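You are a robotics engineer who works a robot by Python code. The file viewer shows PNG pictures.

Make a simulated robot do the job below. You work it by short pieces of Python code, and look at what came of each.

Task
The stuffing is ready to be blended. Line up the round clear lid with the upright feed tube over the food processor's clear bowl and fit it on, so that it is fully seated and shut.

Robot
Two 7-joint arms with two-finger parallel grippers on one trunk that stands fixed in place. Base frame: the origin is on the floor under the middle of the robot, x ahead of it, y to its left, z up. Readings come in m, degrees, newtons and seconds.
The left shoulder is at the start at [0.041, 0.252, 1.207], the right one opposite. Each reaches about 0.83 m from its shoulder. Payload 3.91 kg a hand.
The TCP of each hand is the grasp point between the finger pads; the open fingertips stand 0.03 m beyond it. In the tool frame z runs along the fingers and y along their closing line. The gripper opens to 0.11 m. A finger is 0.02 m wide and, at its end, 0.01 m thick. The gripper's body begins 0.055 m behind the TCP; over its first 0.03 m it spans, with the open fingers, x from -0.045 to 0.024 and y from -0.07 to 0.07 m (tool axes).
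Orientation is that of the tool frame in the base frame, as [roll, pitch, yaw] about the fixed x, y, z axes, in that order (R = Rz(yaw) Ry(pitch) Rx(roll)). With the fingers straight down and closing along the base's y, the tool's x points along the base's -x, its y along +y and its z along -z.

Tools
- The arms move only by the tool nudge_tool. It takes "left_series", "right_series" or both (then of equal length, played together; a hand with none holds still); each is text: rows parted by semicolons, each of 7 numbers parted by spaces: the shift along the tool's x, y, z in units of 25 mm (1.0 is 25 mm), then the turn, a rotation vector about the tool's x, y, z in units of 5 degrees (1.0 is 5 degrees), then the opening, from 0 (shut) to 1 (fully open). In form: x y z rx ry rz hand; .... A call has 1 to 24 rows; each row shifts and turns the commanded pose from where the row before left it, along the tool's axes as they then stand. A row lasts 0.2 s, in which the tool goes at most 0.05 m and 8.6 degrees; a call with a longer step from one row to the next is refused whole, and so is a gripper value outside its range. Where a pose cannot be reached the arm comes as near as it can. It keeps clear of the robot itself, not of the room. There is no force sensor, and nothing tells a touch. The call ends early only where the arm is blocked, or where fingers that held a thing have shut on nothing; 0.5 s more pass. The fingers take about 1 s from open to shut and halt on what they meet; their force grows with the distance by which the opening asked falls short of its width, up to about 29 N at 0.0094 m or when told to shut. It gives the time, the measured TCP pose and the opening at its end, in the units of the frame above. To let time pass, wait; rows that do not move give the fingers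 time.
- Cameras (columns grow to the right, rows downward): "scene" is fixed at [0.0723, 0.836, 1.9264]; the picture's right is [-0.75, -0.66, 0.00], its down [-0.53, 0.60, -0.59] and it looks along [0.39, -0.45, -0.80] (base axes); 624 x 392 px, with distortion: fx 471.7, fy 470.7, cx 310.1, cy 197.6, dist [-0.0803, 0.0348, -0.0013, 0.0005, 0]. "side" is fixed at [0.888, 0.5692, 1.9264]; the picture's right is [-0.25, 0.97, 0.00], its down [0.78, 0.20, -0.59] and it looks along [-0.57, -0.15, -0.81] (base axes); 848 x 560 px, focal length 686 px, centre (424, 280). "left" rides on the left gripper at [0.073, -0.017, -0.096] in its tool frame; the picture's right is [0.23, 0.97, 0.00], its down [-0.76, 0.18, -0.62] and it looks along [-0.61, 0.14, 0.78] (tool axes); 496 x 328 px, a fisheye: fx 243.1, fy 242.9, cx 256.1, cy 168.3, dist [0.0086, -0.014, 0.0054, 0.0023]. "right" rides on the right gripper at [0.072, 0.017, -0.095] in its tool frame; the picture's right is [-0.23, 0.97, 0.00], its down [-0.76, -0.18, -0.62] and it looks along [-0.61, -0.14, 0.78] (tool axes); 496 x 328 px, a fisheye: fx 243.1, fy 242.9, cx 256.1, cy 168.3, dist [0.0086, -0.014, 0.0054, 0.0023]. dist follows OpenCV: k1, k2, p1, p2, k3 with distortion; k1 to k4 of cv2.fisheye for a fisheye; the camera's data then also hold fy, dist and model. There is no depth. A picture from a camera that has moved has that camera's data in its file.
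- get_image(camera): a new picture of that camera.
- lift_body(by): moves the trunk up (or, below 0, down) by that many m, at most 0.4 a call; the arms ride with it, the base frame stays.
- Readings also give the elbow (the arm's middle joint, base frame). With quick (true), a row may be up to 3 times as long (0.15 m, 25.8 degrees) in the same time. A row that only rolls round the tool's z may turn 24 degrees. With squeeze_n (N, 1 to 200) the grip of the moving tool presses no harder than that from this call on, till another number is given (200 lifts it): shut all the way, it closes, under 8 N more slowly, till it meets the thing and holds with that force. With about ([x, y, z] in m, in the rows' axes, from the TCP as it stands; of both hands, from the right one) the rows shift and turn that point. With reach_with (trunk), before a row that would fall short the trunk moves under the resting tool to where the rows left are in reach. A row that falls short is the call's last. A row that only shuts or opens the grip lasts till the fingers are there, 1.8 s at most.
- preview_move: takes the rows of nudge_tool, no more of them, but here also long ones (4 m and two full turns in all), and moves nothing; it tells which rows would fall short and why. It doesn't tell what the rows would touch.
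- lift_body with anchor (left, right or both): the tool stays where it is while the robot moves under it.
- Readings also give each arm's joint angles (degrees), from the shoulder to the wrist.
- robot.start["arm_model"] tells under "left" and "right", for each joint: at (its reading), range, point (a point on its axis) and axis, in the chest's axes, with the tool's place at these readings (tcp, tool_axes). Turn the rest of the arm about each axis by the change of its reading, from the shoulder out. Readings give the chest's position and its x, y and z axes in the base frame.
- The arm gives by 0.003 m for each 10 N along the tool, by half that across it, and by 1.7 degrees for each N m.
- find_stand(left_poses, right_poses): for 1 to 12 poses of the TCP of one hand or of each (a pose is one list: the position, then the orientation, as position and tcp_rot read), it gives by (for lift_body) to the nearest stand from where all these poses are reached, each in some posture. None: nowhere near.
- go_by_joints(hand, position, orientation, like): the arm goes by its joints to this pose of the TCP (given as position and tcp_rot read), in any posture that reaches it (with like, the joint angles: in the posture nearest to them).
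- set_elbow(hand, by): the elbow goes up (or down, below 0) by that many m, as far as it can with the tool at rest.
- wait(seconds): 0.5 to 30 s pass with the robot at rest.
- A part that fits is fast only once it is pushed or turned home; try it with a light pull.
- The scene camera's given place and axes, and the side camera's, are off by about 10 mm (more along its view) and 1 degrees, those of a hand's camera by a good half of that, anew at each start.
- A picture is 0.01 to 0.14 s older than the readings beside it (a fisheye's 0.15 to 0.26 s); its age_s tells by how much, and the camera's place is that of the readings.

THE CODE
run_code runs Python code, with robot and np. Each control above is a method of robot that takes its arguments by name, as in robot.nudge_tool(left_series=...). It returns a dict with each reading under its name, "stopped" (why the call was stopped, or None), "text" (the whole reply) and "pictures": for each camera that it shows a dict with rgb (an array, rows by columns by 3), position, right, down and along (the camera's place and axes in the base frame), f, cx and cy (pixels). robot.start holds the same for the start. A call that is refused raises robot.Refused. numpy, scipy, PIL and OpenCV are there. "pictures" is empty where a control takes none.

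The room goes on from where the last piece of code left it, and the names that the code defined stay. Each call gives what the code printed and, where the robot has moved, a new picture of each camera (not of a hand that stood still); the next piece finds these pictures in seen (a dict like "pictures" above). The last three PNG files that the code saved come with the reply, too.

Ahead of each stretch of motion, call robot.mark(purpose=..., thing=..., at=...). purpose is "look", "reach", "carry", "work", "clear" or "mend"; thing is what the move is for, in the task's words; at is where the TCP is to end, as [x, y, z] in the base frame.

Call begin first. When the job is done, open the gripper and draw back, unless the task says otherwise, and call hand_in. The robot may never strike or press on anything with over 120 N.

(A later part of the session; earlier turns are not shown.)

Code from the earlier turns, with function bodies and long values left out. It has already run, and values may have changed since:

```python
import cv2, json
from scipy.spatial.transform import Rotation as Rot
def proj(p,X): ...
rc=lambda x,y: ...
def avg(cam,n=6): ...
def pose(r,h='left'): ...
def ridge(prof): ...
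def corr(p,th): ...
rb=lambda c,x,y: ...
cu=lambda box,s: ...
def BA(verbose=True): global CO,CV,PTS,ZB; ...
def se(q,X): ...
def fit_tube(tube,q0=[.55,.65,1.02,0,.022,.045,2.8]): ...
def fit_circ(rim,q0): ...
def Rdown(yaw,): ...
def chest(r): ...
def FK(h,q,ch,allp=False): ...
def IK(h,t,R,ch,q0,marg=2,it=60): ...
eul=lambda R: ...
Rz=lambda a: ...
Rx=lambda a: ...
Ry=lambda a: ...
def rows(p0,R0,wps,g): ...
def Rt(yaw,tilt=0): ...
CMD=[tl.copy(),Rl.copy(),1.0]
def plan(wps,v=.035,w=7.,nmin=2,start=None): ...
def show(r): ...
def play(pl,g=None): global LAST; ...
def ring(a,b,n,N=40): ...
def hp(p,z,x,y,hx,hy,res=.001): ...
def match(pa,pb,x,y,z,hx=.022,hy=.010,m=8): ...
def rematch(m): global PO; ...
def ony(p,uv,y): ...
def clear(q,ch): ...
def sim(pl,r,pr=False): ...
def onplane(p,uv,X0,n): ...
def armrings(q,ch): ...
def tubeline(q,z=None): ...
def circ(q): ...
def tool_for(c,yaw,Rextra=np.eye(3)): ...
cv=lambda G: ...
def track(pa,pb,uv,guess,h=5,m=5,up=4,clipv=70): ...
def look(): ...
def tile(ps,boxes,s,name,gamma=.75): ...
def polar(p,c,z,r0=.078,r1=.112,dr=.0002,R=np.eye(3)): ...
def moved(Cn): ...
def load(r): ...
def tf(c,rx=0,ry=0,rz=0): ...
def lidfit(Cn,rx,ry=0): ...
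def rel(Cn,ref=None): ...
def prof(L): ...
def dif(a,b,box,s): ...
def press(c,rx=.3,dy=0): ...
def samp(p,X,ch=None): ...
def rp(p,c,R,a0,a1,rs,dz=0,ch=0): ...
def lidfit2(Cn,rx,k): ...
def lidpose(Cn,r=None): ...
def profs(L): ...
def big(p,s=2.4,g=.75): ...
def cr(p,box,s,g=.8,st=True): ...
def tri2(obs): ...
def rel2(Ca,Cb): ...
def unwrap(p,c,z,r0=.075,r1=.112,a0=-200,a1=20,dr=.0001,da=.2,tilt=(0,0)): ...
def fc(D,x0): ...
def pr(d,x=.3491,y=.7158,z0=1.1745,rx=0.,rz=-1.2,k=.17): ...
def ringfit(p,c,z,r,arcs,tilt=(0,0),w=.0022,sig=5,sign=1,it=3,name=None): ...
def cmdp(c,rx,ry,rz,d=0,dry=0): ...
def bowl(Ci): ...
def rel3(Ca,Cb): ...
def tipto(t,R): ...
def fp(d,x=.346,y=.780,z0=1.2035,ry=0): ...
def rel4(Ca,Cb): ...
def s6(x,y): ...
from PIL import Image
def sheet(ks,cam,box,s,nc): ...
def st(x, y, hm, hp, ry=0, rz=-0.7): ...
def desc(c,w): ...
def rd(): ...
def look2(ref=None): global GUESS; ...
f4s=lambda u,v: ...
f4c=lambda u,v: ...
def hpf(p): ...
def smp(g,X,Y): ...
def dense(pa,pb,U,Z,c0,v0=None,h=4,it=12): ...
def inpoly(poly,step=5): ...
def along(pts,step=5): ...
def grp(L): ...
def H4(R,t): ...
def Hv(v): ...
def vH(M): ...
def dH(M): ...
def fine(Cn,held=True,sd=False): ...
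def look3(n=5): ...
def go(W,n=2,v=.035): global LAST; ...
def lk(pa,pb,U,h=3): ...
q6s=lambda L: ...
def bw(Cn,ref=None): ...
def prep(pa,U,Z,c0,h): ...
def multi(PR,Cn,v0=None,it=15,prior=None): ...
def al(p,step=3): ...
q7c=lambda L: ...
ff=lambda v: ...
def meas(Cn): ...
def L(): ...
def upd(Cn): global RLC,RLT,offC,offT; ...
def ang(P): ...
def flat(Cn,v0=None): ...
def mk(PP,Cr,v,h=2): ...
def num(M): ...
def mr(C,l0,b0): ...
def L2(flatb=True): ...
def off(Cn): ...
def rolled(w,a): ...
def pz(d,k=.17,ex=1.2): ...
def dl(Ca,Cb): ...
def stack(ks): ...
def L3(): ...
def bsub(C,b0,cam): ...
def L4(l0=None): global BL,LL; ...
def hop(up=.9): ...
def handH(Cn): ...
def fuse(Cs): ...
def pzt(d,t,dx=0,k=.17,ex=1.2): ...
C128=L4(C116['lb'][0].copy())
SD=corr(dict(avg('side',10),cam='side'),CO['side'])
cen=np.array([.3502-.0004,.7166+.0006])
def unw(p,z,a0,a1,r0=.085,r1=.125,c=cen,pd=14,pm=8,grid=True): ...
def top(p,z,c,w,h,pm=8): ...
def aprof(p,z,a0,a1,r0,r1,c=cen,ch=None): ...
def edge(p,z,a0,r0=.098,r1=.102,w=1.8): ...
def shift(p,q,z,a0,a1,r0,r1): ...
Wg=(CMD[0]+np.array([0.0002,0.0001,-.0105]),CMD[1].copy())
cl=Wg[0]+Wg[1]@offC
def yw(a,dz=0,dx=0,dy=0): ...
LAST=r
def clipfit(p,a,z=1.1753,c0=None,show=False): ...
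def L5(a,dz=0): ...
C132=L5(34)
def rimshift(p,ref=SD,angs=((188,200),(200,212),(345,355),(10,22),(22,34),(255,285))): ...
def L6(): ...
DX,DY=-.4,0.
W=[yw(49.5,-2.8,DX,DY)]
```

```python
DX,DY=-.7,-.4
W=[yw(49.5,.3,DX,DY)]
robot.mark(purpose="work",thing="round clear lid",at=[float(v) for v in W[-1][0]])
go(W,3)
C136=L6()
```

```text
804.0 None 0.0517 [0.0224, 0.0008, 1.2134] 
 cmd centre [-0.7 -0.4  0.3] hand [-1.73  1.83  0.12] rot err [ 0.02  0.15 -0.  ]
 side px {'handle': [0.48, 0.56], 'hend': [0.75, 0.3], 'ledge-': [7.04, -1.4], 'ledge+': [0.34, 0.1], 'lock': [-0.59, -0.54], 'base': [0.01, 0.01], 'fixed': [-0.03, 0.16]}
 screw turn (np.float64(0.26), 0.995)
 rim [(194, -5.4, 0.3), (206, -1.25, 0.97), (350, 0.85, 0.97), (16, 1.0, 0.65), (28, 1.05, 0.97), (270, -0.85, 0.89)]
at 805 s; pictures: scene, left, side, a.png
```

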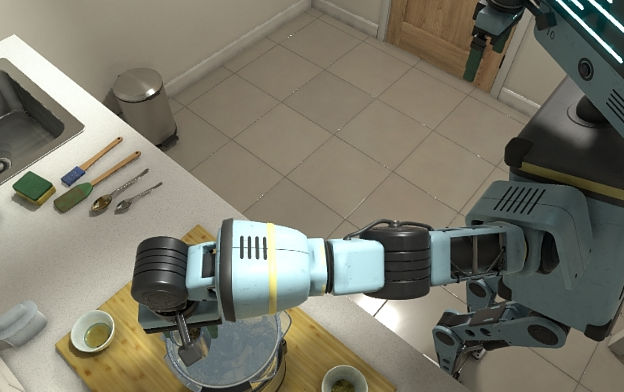

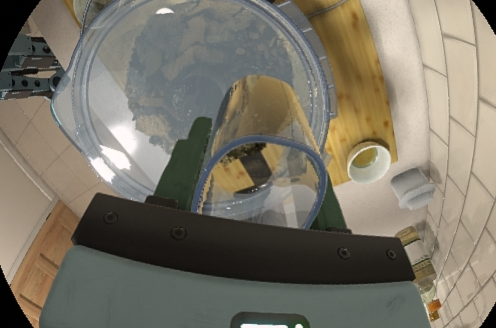

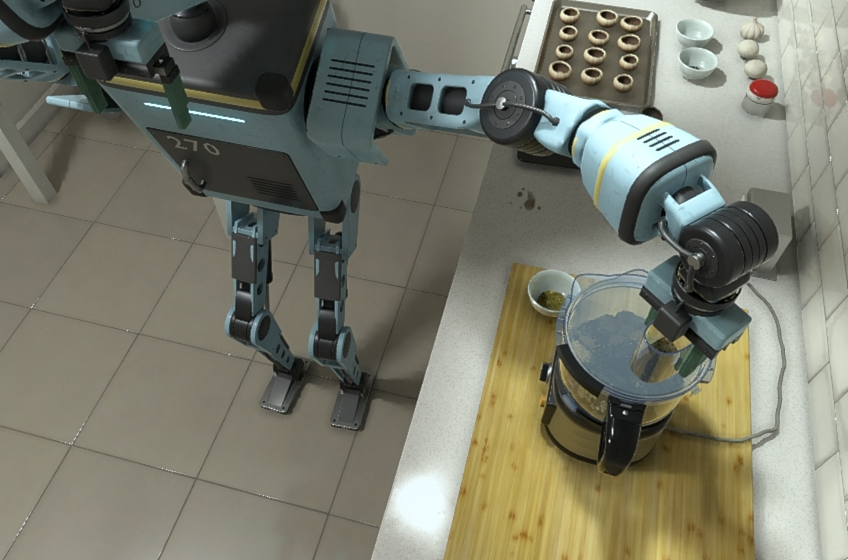

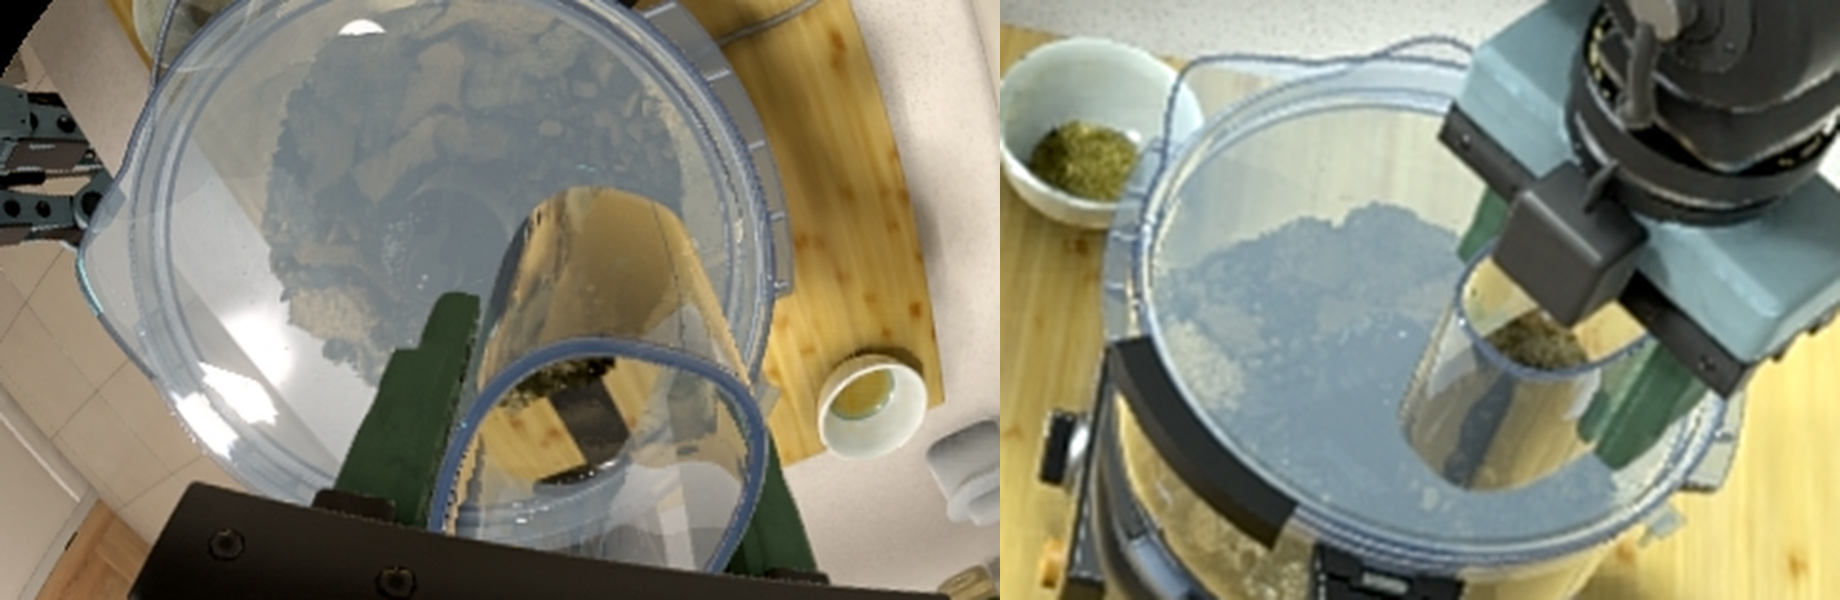

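```python
def ywc(a,dz,ex=0,ey=0):
    k=a/49.5;return yw(a,dz,.3-1.4*k+ex,.2-.9*k+ey)
W=[ywc(49.5,-4.0),ywc(41,-4.0)]
robot.mark(purpose="work",thing="round clear lid",at=[float(v) for v in W[-1][0]])
go(W,4)
C137=L6()
```

```text
807.0 None 0.0517 [0.0223, 0.0006, 1.2134] 
 cmd centre [-0.86 -0.55 -4.  ] hand [-1.89  0.6  -3.42] rot err [ 0.02 -0.14  0.4 ]
 side px {'handle': [0.34, 0.51], 'hend': [0.42, 0.51], 'ledge-': [3.51, 0.58], 'ledge+': [0.14, 0.1], 'lock': [-0.5, -0.41], 'base': [0.0, 0.02], 'fixed': [-0.02, 0.15]}
 screw turn (np.float64(0.2), 0.996)
 rim [(194, -4.75, 0.26), (206, 4.15, 0.54), (350, 2.7, 0.99), (16, 2.0, 0.6), (28, 1.4, 0.96), (270, -0.1, 0.91)]
at 811 s; pictures: scene, left, side, a.png
```

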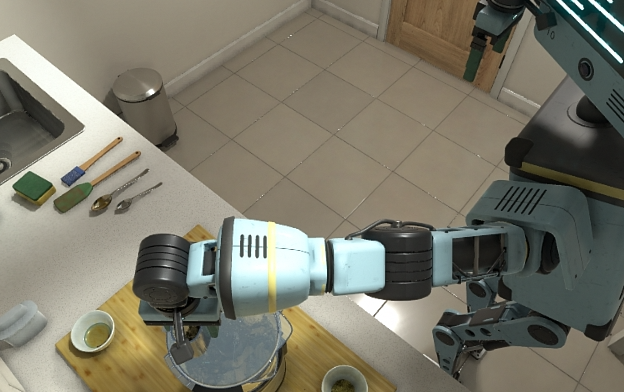

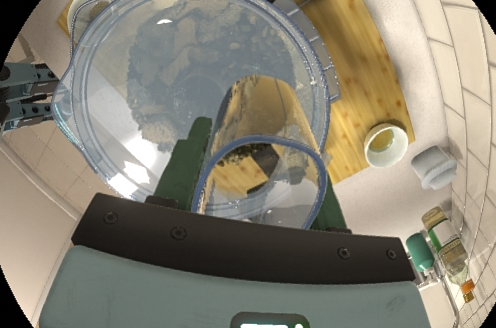

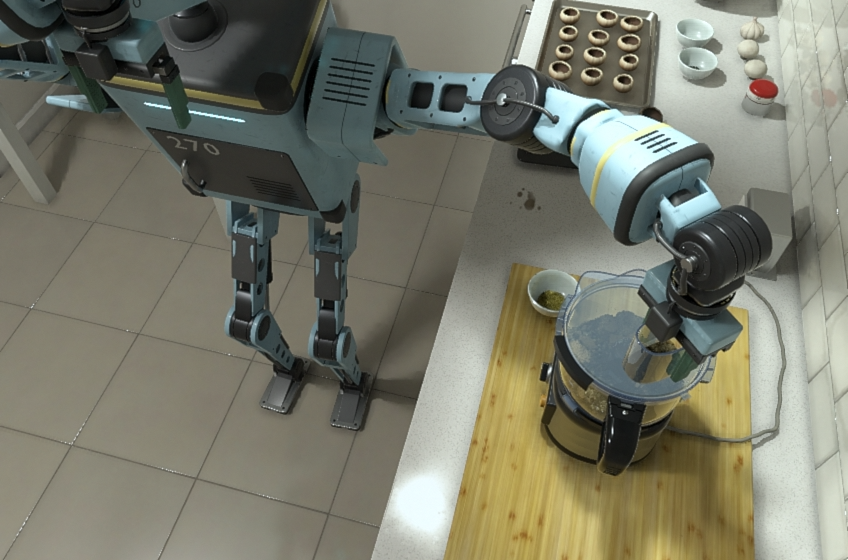

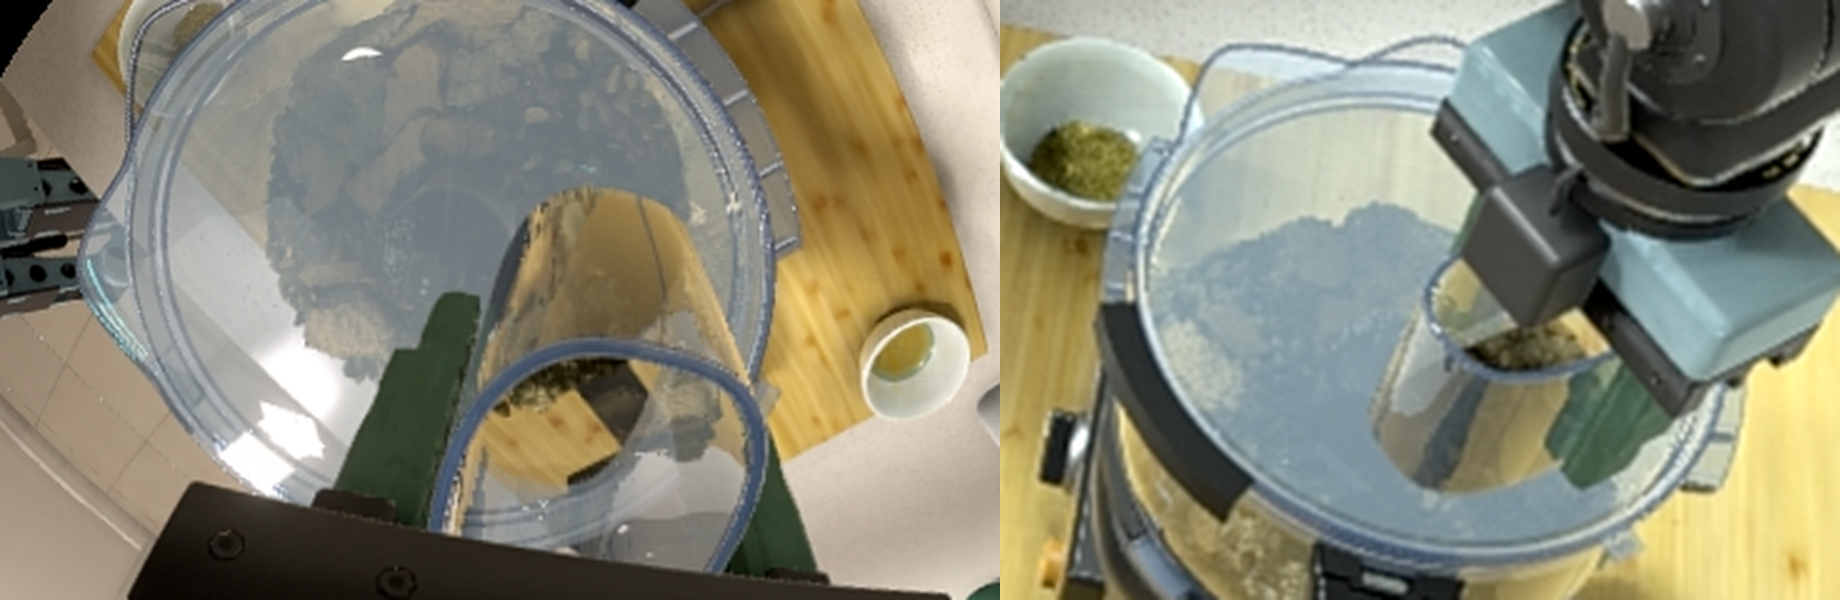

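```python
W=[ywc(32,-4.4)]
robot.mark(purpose="work",thing="round clear lid",at=[float(v) for v in W[-1][0]])
go(W,5)
C138=L6()
```

```text
811.8 None 0.0516 [0.0213, 0.0008, 1.2133] 
 cmd centre [-0.61 -0.38 -4.4 ] hand [-1.01  2.34 -2.11] rot err [ 0.31 -0.06  1.29]
 side px {'handle': [-2.43, 0.3], 'hend': [-3.01, -0.08], 'ledge-': [2.63, -0.87], 'ledge+': [-0.9, 1.84], 'lock': [-1.17, -0.73], 'base': [0.03, 0.09], 'fixed': [-0.02, 0.14]}
 screw turn (np.float64(-1.48), 0.998)
 rim [(194, -6.0, 0.27), (206, -0.95, 0.65), (350, 3.3, 0.99), (16, 2.45, 0.59), (28, 1.7, 0.95), (270, 0.6, 0.91)]
at 812 s; pictures: scene, left, side, a.png
```

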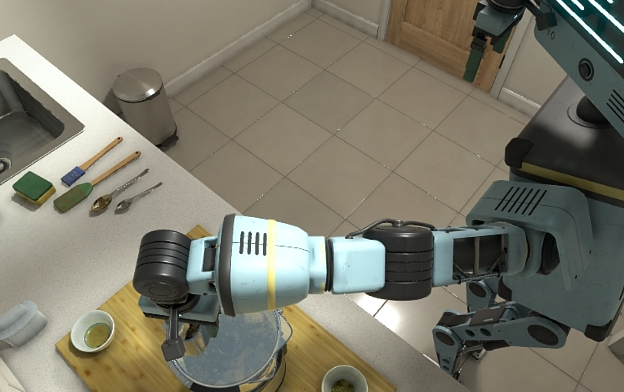

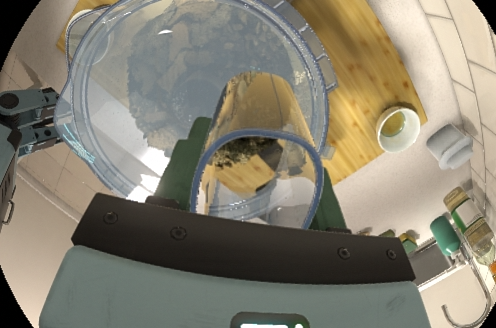

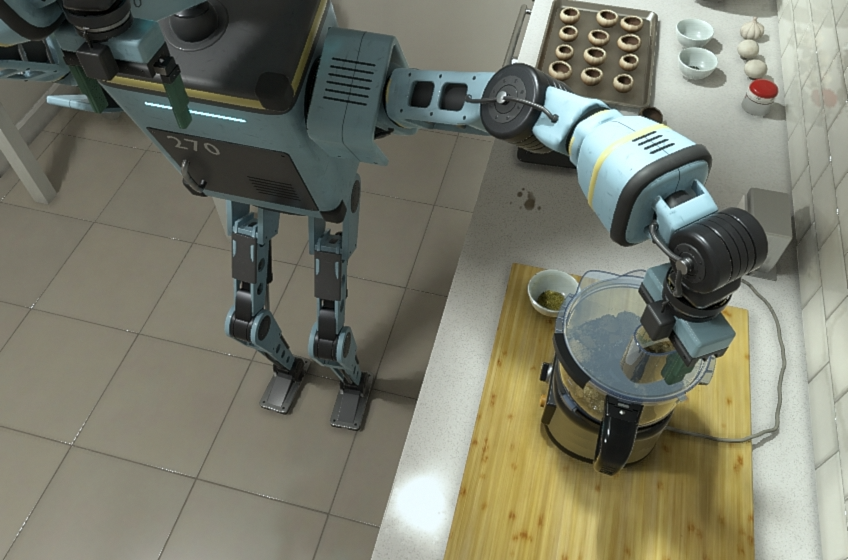

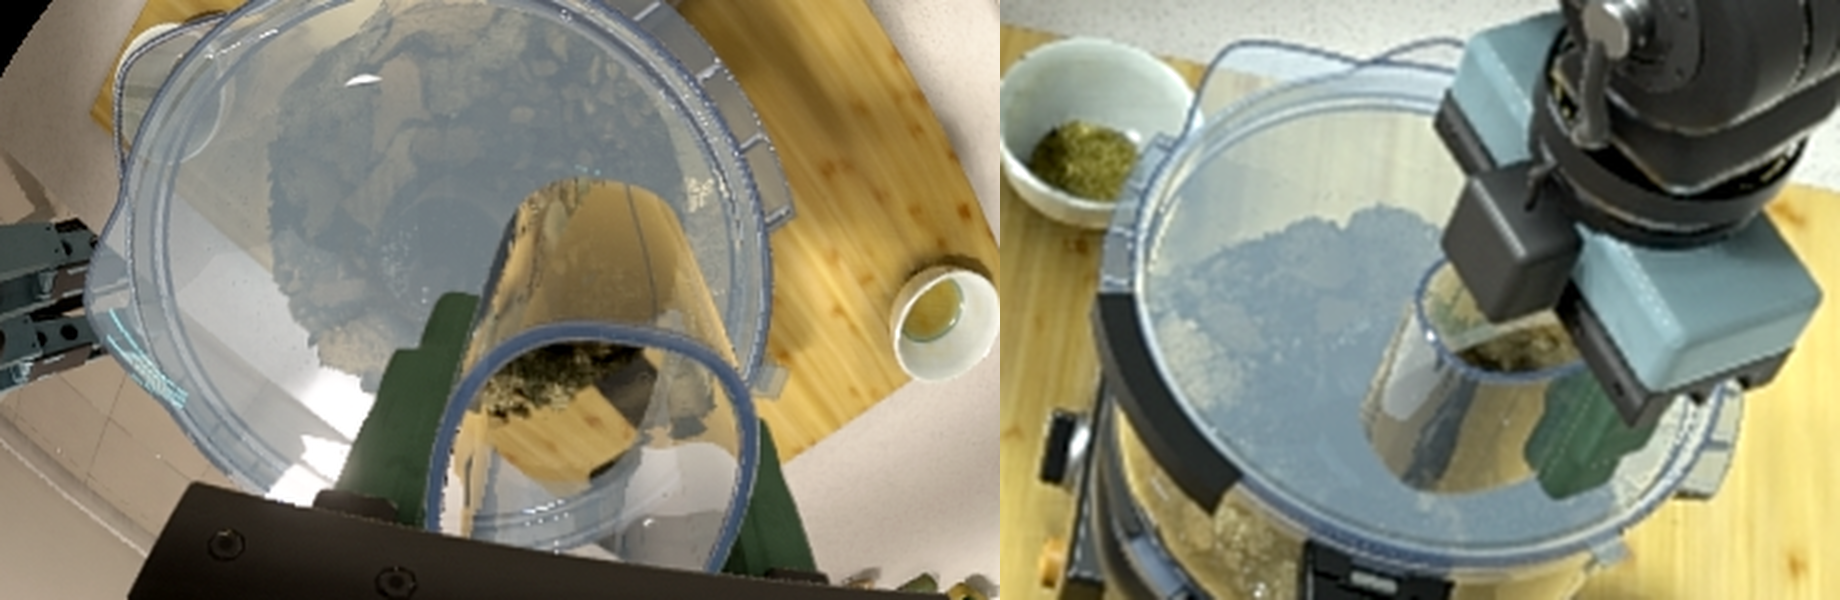

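```python
r=robot.wait(seconds=8);print(r['time'],r['left_tcp_rot'],r['left_gripper_width']);LAST=r
C139=L6()
def lidturn(p,a,z=1.1753-.004):
    e=edge(p,z,270-22.35-1.565+a,.098,.103,2.5);return round(e-(270-22.35-1.565),2)
for k,a in(('C133',49.5),('C137',41.5),('C138',39),('C139',39)):
    C_=globals()[k];print(k,lidturn(C_['side'],a),shift(SD,C_['side'],1.160,-6,2,.110,.116),shift(SD,C_['side'],1.160,61,67,.097,.102))
```

```text
819.9 [180.0, -0.9, 122.7] 0.0516
 cmd centre [-0.61 -0.38 -4.4 ] hand [-1.49  0.77 -2.73] rot err [ 0.17 -0.03  0.5 ]
 side px {'handle': [-3.24, 0.25], 'hend': [-4.01, -0.21], 'ledge-': [2.46, -0.03], 'ledge+': [-1.49, 2.49], 'lock': [-1.53, -0.95], 'base': [-0.0, 0.29], 'fixed': [-0.02, 0.17]}
 screw turn (np.float64(-1.9), 0.999)
 rim [(194, -6.0, 0.29), (206, -1.2, 0.63), (350, 3.55, 0.99), (16, 2.65, 0.6), (28, 1.85, 0.95), (270, 0.7, 0.91)]
C133 49.96 (np.float64(0.22), 0.997) (np.float64(-0.06), 1.0)
C137 41.0 (np.float64(0.2), 0.996) (np.float64(-0.1), 1.0)
C138 38.72 (np.float64(-1.48), 0.998) (np.float64(-2.04), 0.993)
C139 38.26 (np.float64(-1.9), 0.999) (np.float64(-2.82), 0.996)
at 820 s; pictures: scene, side, a.png
```

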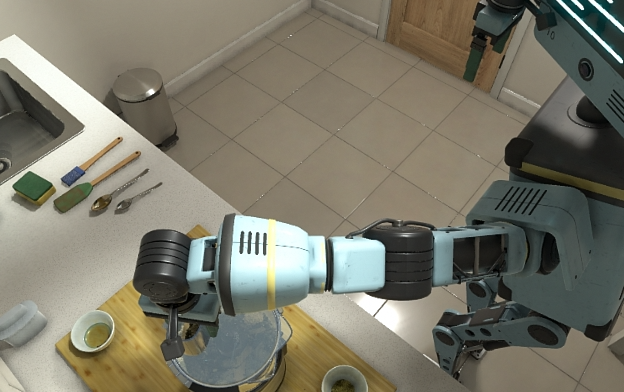

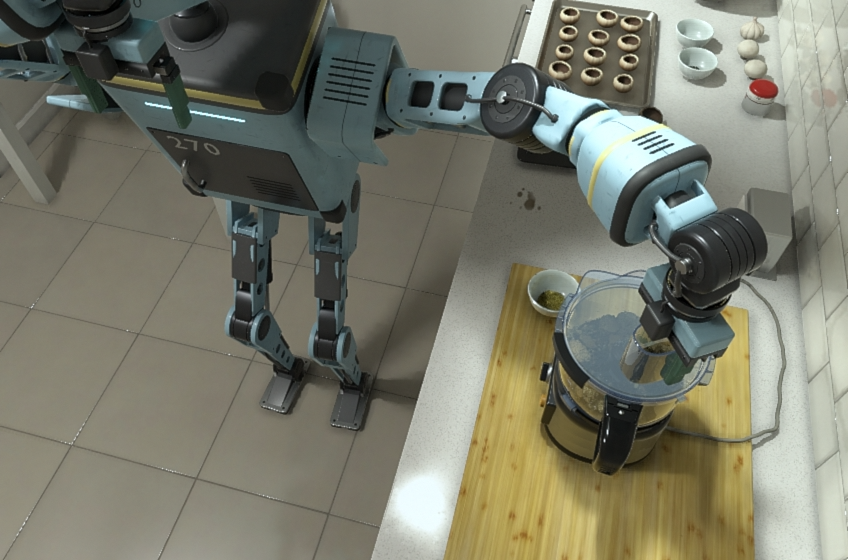

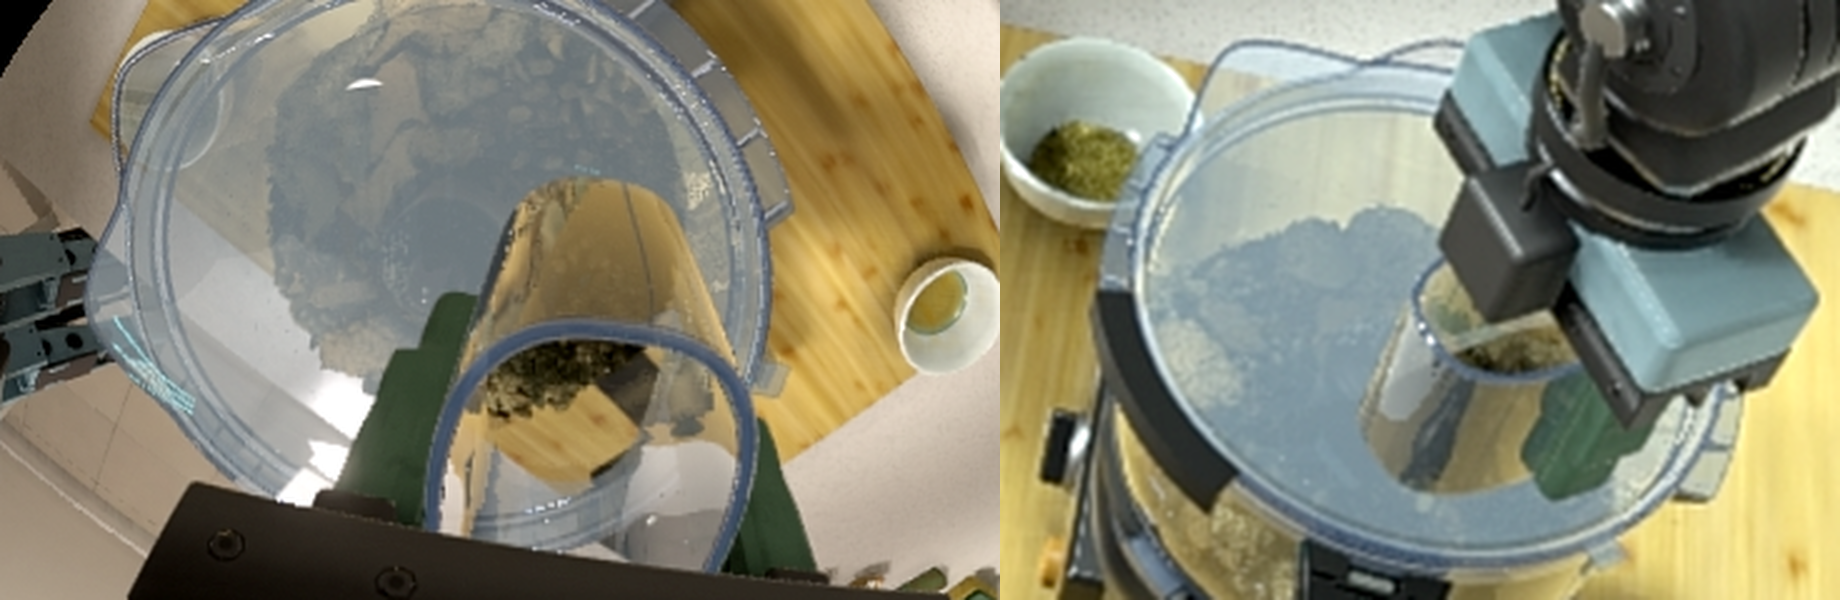

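```python
print(LAST['time'])
W=[ywc(40,-4.4)]
robot.mark(purpose="mend",thing="round clear lid",at=[float(v) for v in W[-1][0]])
go(W,5)
C140=L6()
C_=C140
for a in(41,43,45):print(lidturn(C_['side'],a),end=' ')
print(shift(SD,C_['side'],1.160,-6,2,.110,.116),shift(SD,C_['side'],1.160,61,67,.097,.102))
```

```text
819.9
821.1 None 0.0517 [0.0219, 0.0004, 1.2133] 
 cmd centre [-0.83 -0.53 -4.4 ] hand [-1.51  0.35 -4.41] rot err [ 0.32 -0.02 -0.21]
 side px {'handle': [-0.37, 0.35], 'hend': [-0.19, 0.51], 'ledge-': [2.77, 0.07], 'ledge+': [-0.37, -0.03], 'lock': [-1.08, -0.52], 'base': [-0.01, 0.29], 'fixed': [-0.01, 0.1]}
 screw turn (np.float64(-0.18), 0.998)
 rim [(194, -4.8, 0.29), (206, -2.7, 0.71), (350, 2.95, 0.99), (16, 1.85, 0.58), (28, 1.05, 0.96), (270, 1.0, 0.92)]
42.66 42.58 42.88 (np.float64(-0.18), 0.998) (np.float64(-0.06), 1.0)
at 822 s; pictures: scene, left, side, a.png
```

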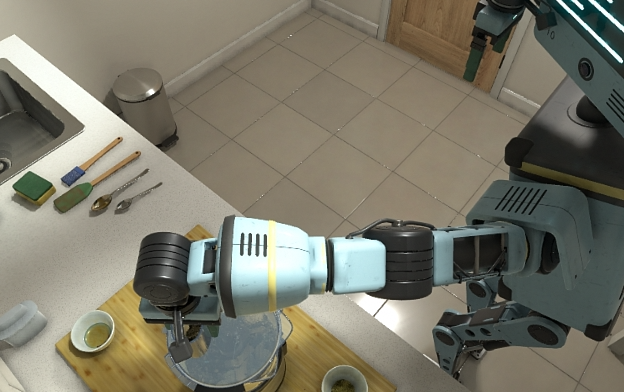

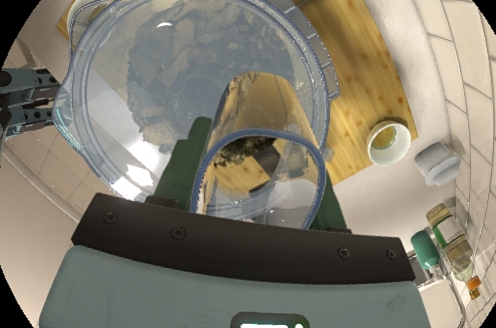

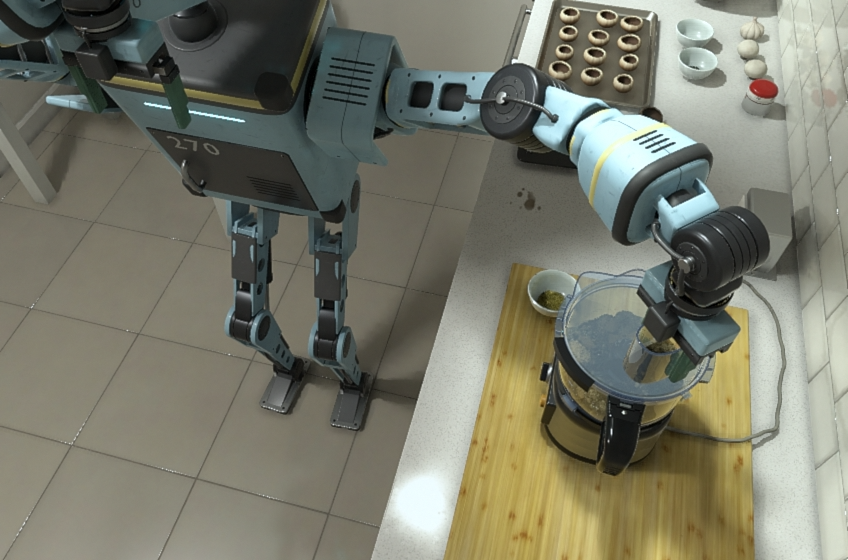

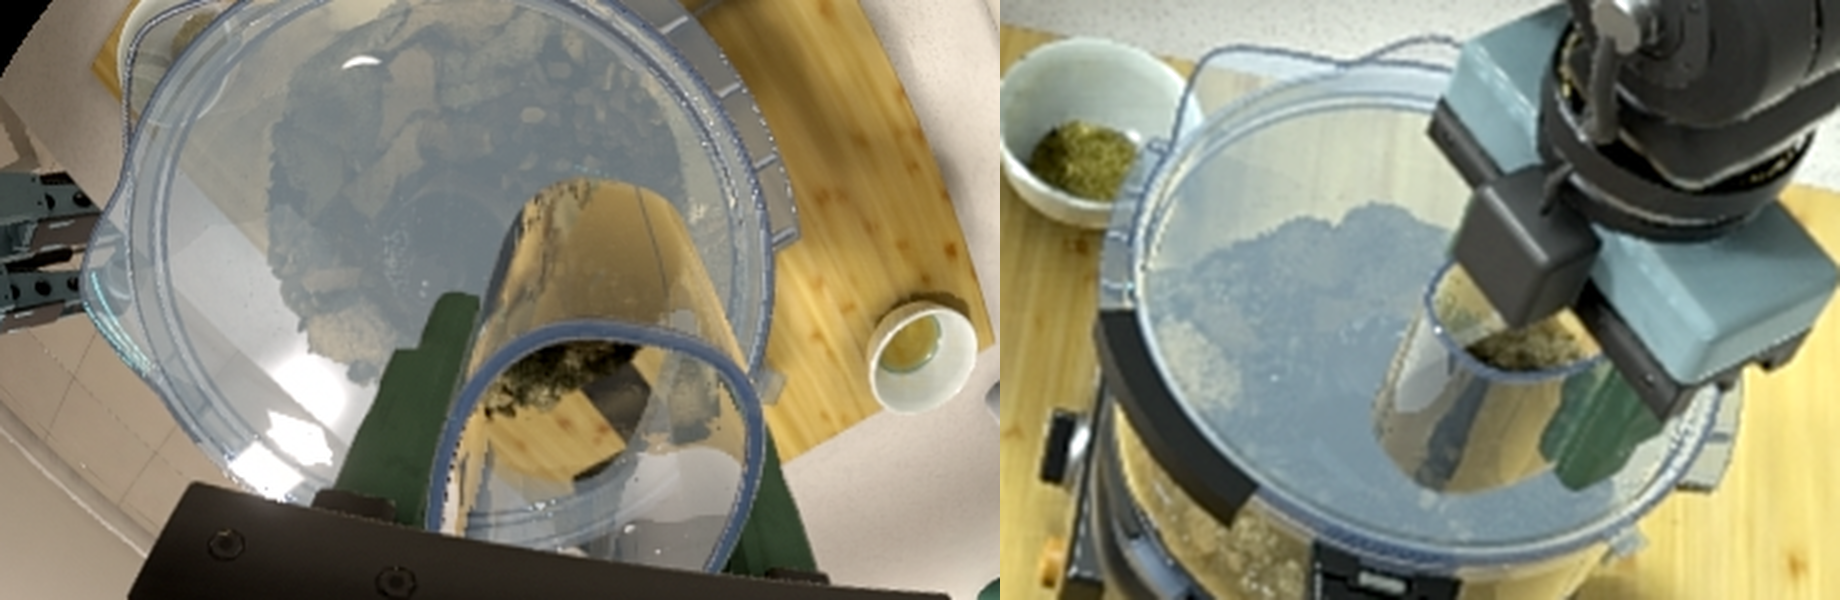

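```python
w1=ywc(42.8,-4.4,.2,0)
robot.mark(purpose="mend",thing="feed tube of the round clear lid",at=[float(v) for v in w1[0]])
r=robot.nudge_tool(left_series=rows(CMD[0],CMD[1],[(CMD[0],CMD[1]),w1,w1,w1],[.54,.54,.54,0.]));LAST=r;CMD[:]=[w1[0].copy(),w1[1].copy(),0.]
print(r['time'],r['stopped'],r['left_gripper_width'])
S=[-.2,-.85,24.2,23.9];RY=.55;RZ=-.6
wh=st(*S,ry=RY,rz=RZ)
robot.mark(purpose="carry",thing="round clear lid",at=[float(v) for v in wh[0]])
go([ywc(42.8,11,.2,0)],4)
go([wh],4)
C141=L4()
```

```text
823.8 None 0.0517
825.0 None 0.0517 [0.0219, 0.0006, 1.2133] 
827.0 None 0.0517 [0.0217, 0.0006, 1.2138] 
cmd  x -0.20 y -0.85 hm 24.20 hp 23.90 ry 0.55 rz -0.60
hand x 0.23 y 0.17 hm 23.80 hp 23.41 ry 0.44 rz -0.70
 room [-0.62  0.25 23.2  24.07  0.23 -0.18] 
 OFF centre [-0.83  0.57 24.05 24.07 -0.07 -0.48] bowl [ 0.5  -0.77 -0.2 ] free [ 0.41 -0.78 -0.23 -0.01  0.02 -0.17]
at 828 s; pictures: scene, left, side, a.png
```

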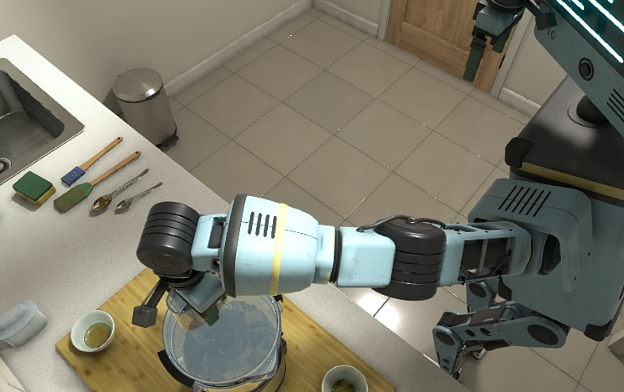

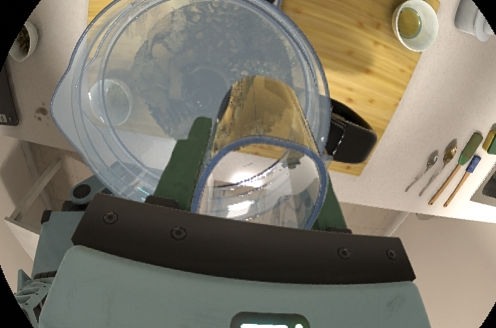

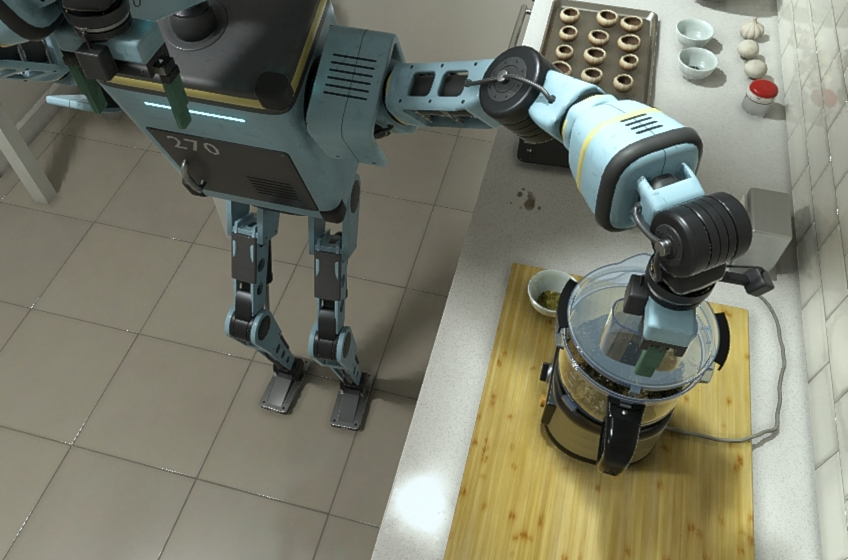

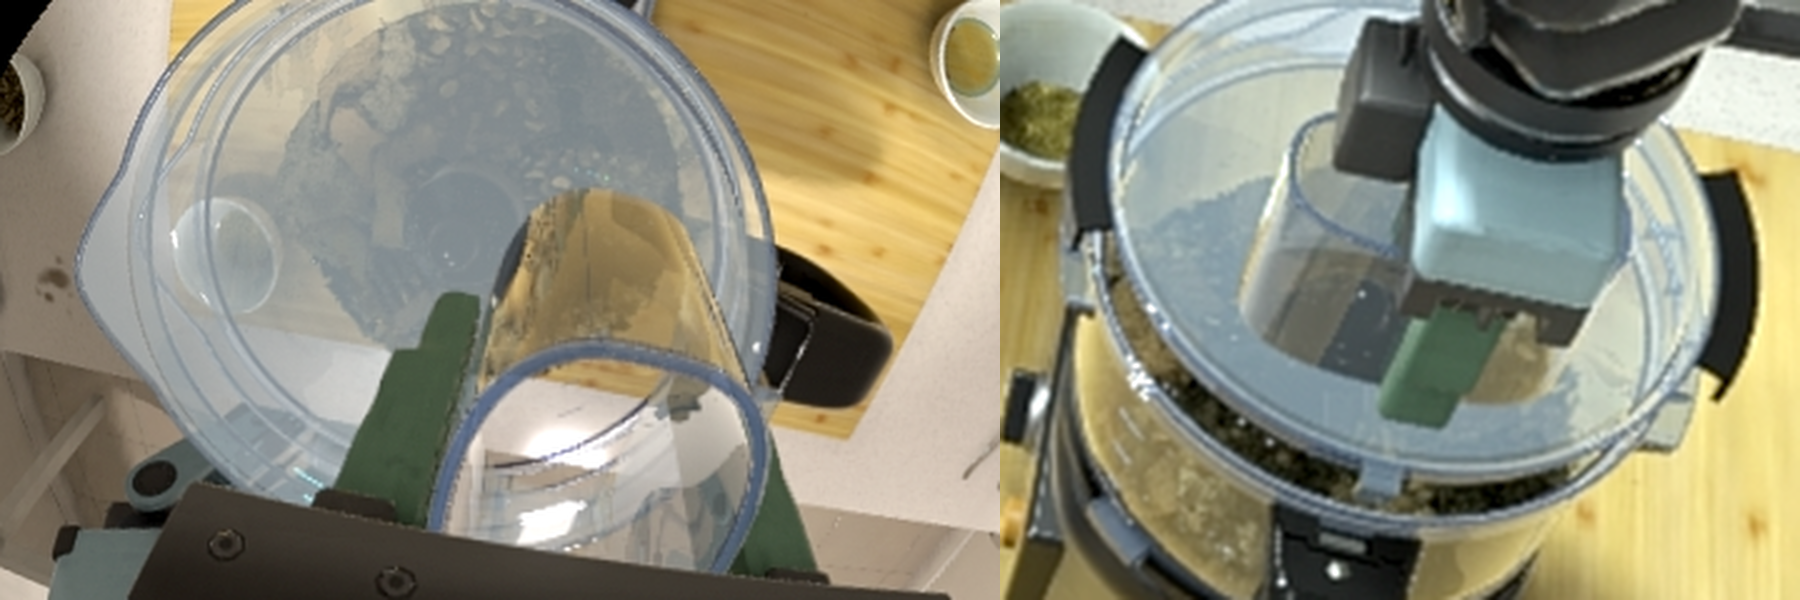

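```python
S=[.3,-1.55,24.2,23.9];RY=.9
wh=st(*S,ry=RY,rz=RZ)
robot.mark(purpose="carry",thing="round clear lid",at=[float(v) for v in wh[0]])
go([wh],2)
C142=L4()
```

```text
828.6 None 0.0517 [0.0219, 0.0006, 1.2138] 
cmd  x 0.30 y -1.55 hm 24.20 hp 23.90 ry 0.90 rz -0.60
hand x -0.14 y 0.48 hm 23.77 hp 23.72 ry 1.14 rz -0.49
 room [-0.51 -0.9  24.05 25.16  0.79 -0.15] 
 OFF centre [-0.71 -0.58 24.9  25.16  0.49 -0.45] bowl [ 0.5  -0.76 -0.2 ] free [ 0.41 -0.77 -0.23 -0.01  0.02 -0.17]
at 829 s; pictures: scene, side, a.png
```

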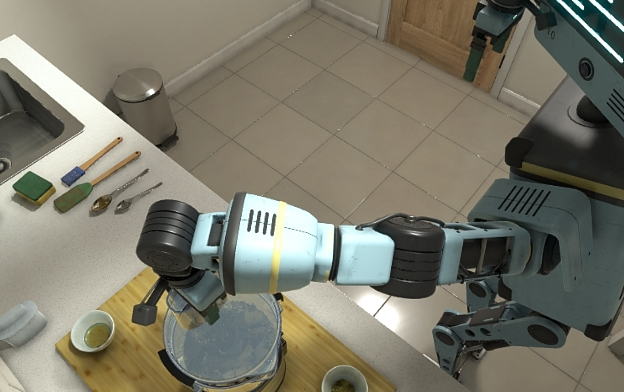

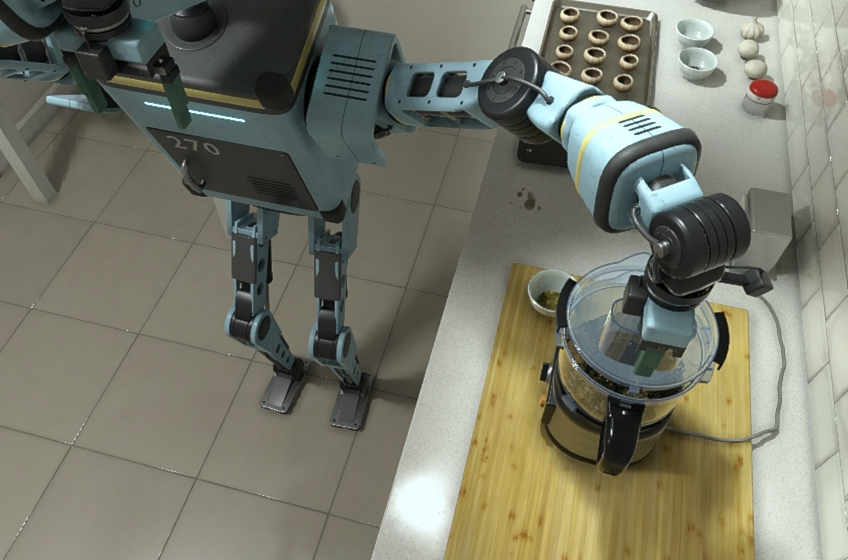

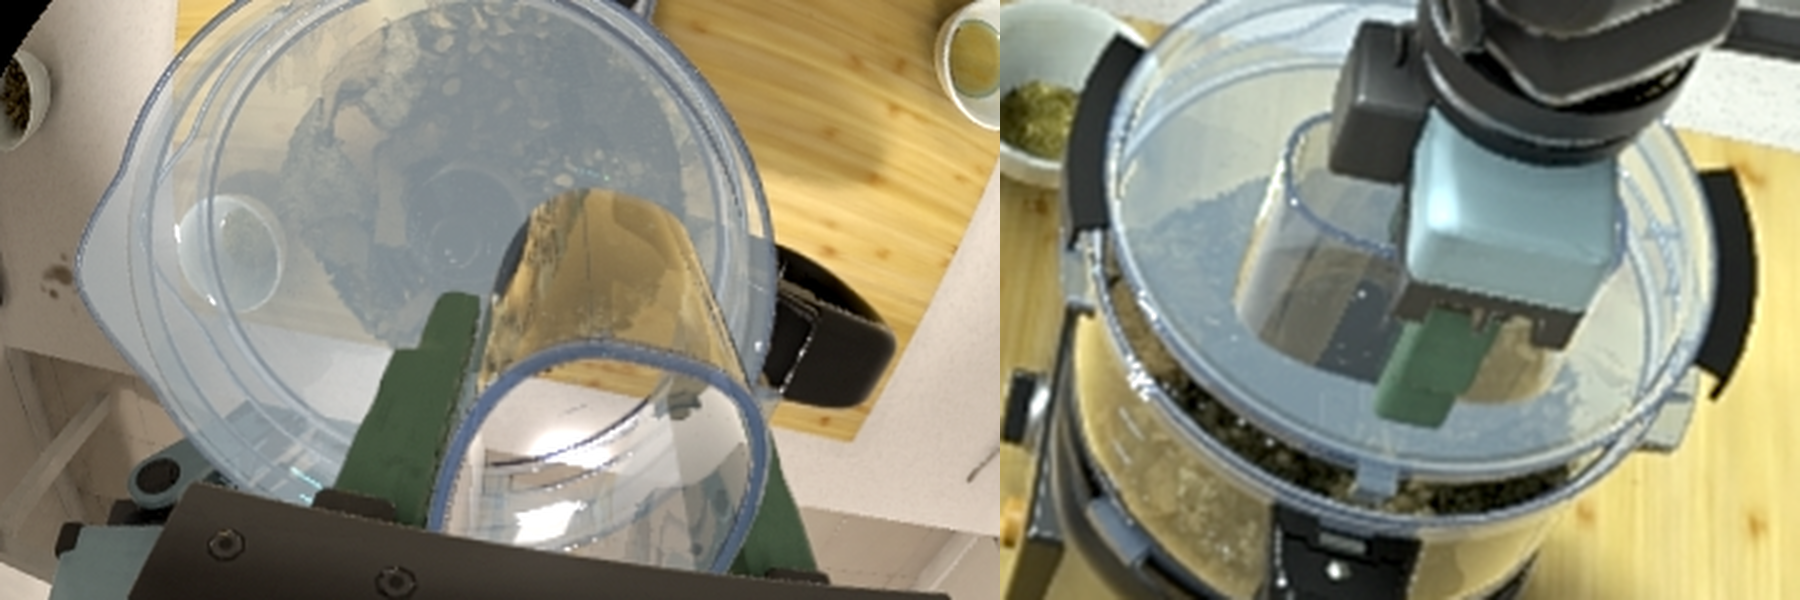

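```python
print(LAST['time'], S, RY)
S=[.68,-1.25,24.7,24.4]
wh=st(*S,ry=RY,rz=RZ)
go([wh],2)
C143=L4()
```

```text
828.6 [0.3, -1.55, 24.2, 23.9] 0.9
829.4 None 0.0517 [0.0217, 0.0007, 1.2138] 
cmd  x 0.68 y -1.25 hm 24.70 hp 24.40 ry 0.90 rz -0.60
hand x -0.14 y 0.85 hm 24.27 hp 24.22 ry 1.14 rz -0.59
 room [-0.24 -0.6  24.44 25.36  0.8  -0.17] 
 OFF centre [-0.44 -0.28 25.3  25.36  0.5  -0.47] bowl [ 0.51 -0.76 -0.2 ] free [ 0.4  -0.77 -0.25 -0.02  0.   -0.17]
at 830 s; pictures: scene, side, a.png
```

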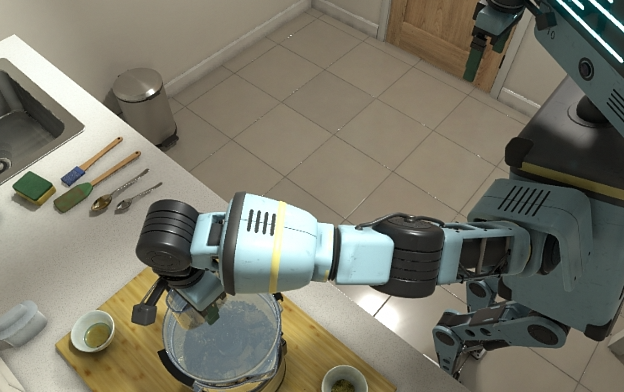

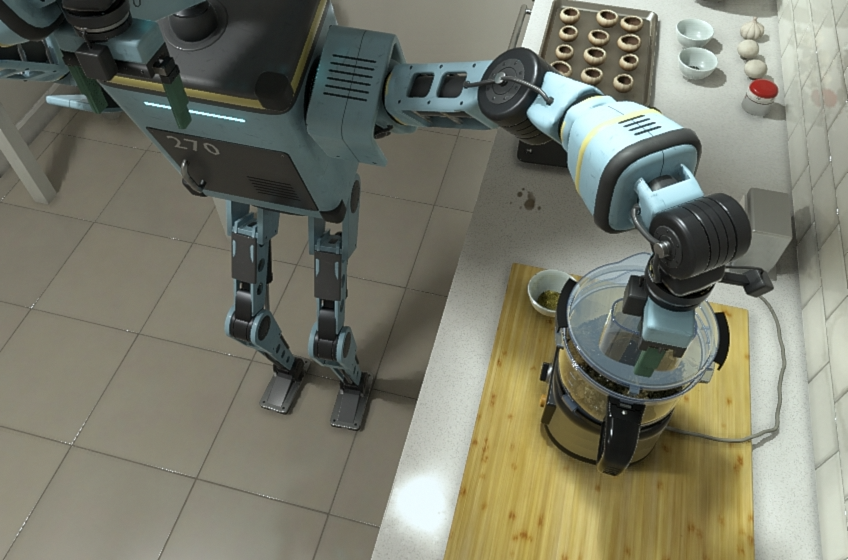

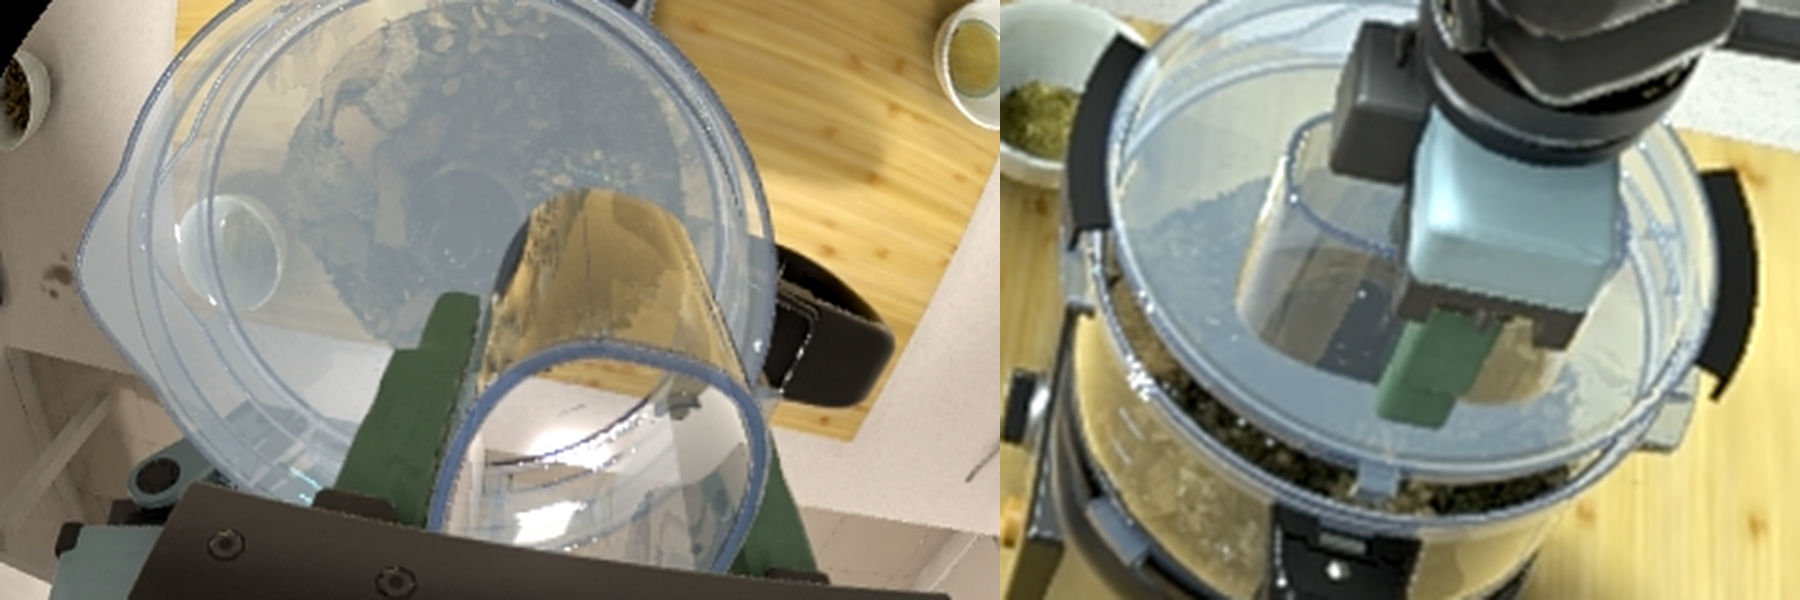

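```python
robot.mark(purpose="carry",thing="round clear lid",at=[float(v) for v in CMD[0]])
r=robot.nudge_tool(left_series="0 0 0 0 0 0 0.7");LAST=r;CMD[2]=.7
print(r['time'],r['stopped'],r['left_gripper_width'])
g0=C128['lb'][0].copy();g0[:2]+=[.0006,-.0008]
C144=L4(g0)
```

```text
830.3 None 0.0769
 room [ 0.08 -0.7  -5.25  0.08  0.28 -0.35] 
 OFF centre [-0.07 -0.46 -4.4   0.08 -0.02 -0.62] bowl [ 0.44 -0.68 -0.23] free [ 0.34 -0.71 -0.27 -0.    0.17 -0.17]
at 831 s; pictures: scene, left, side, a.png
```

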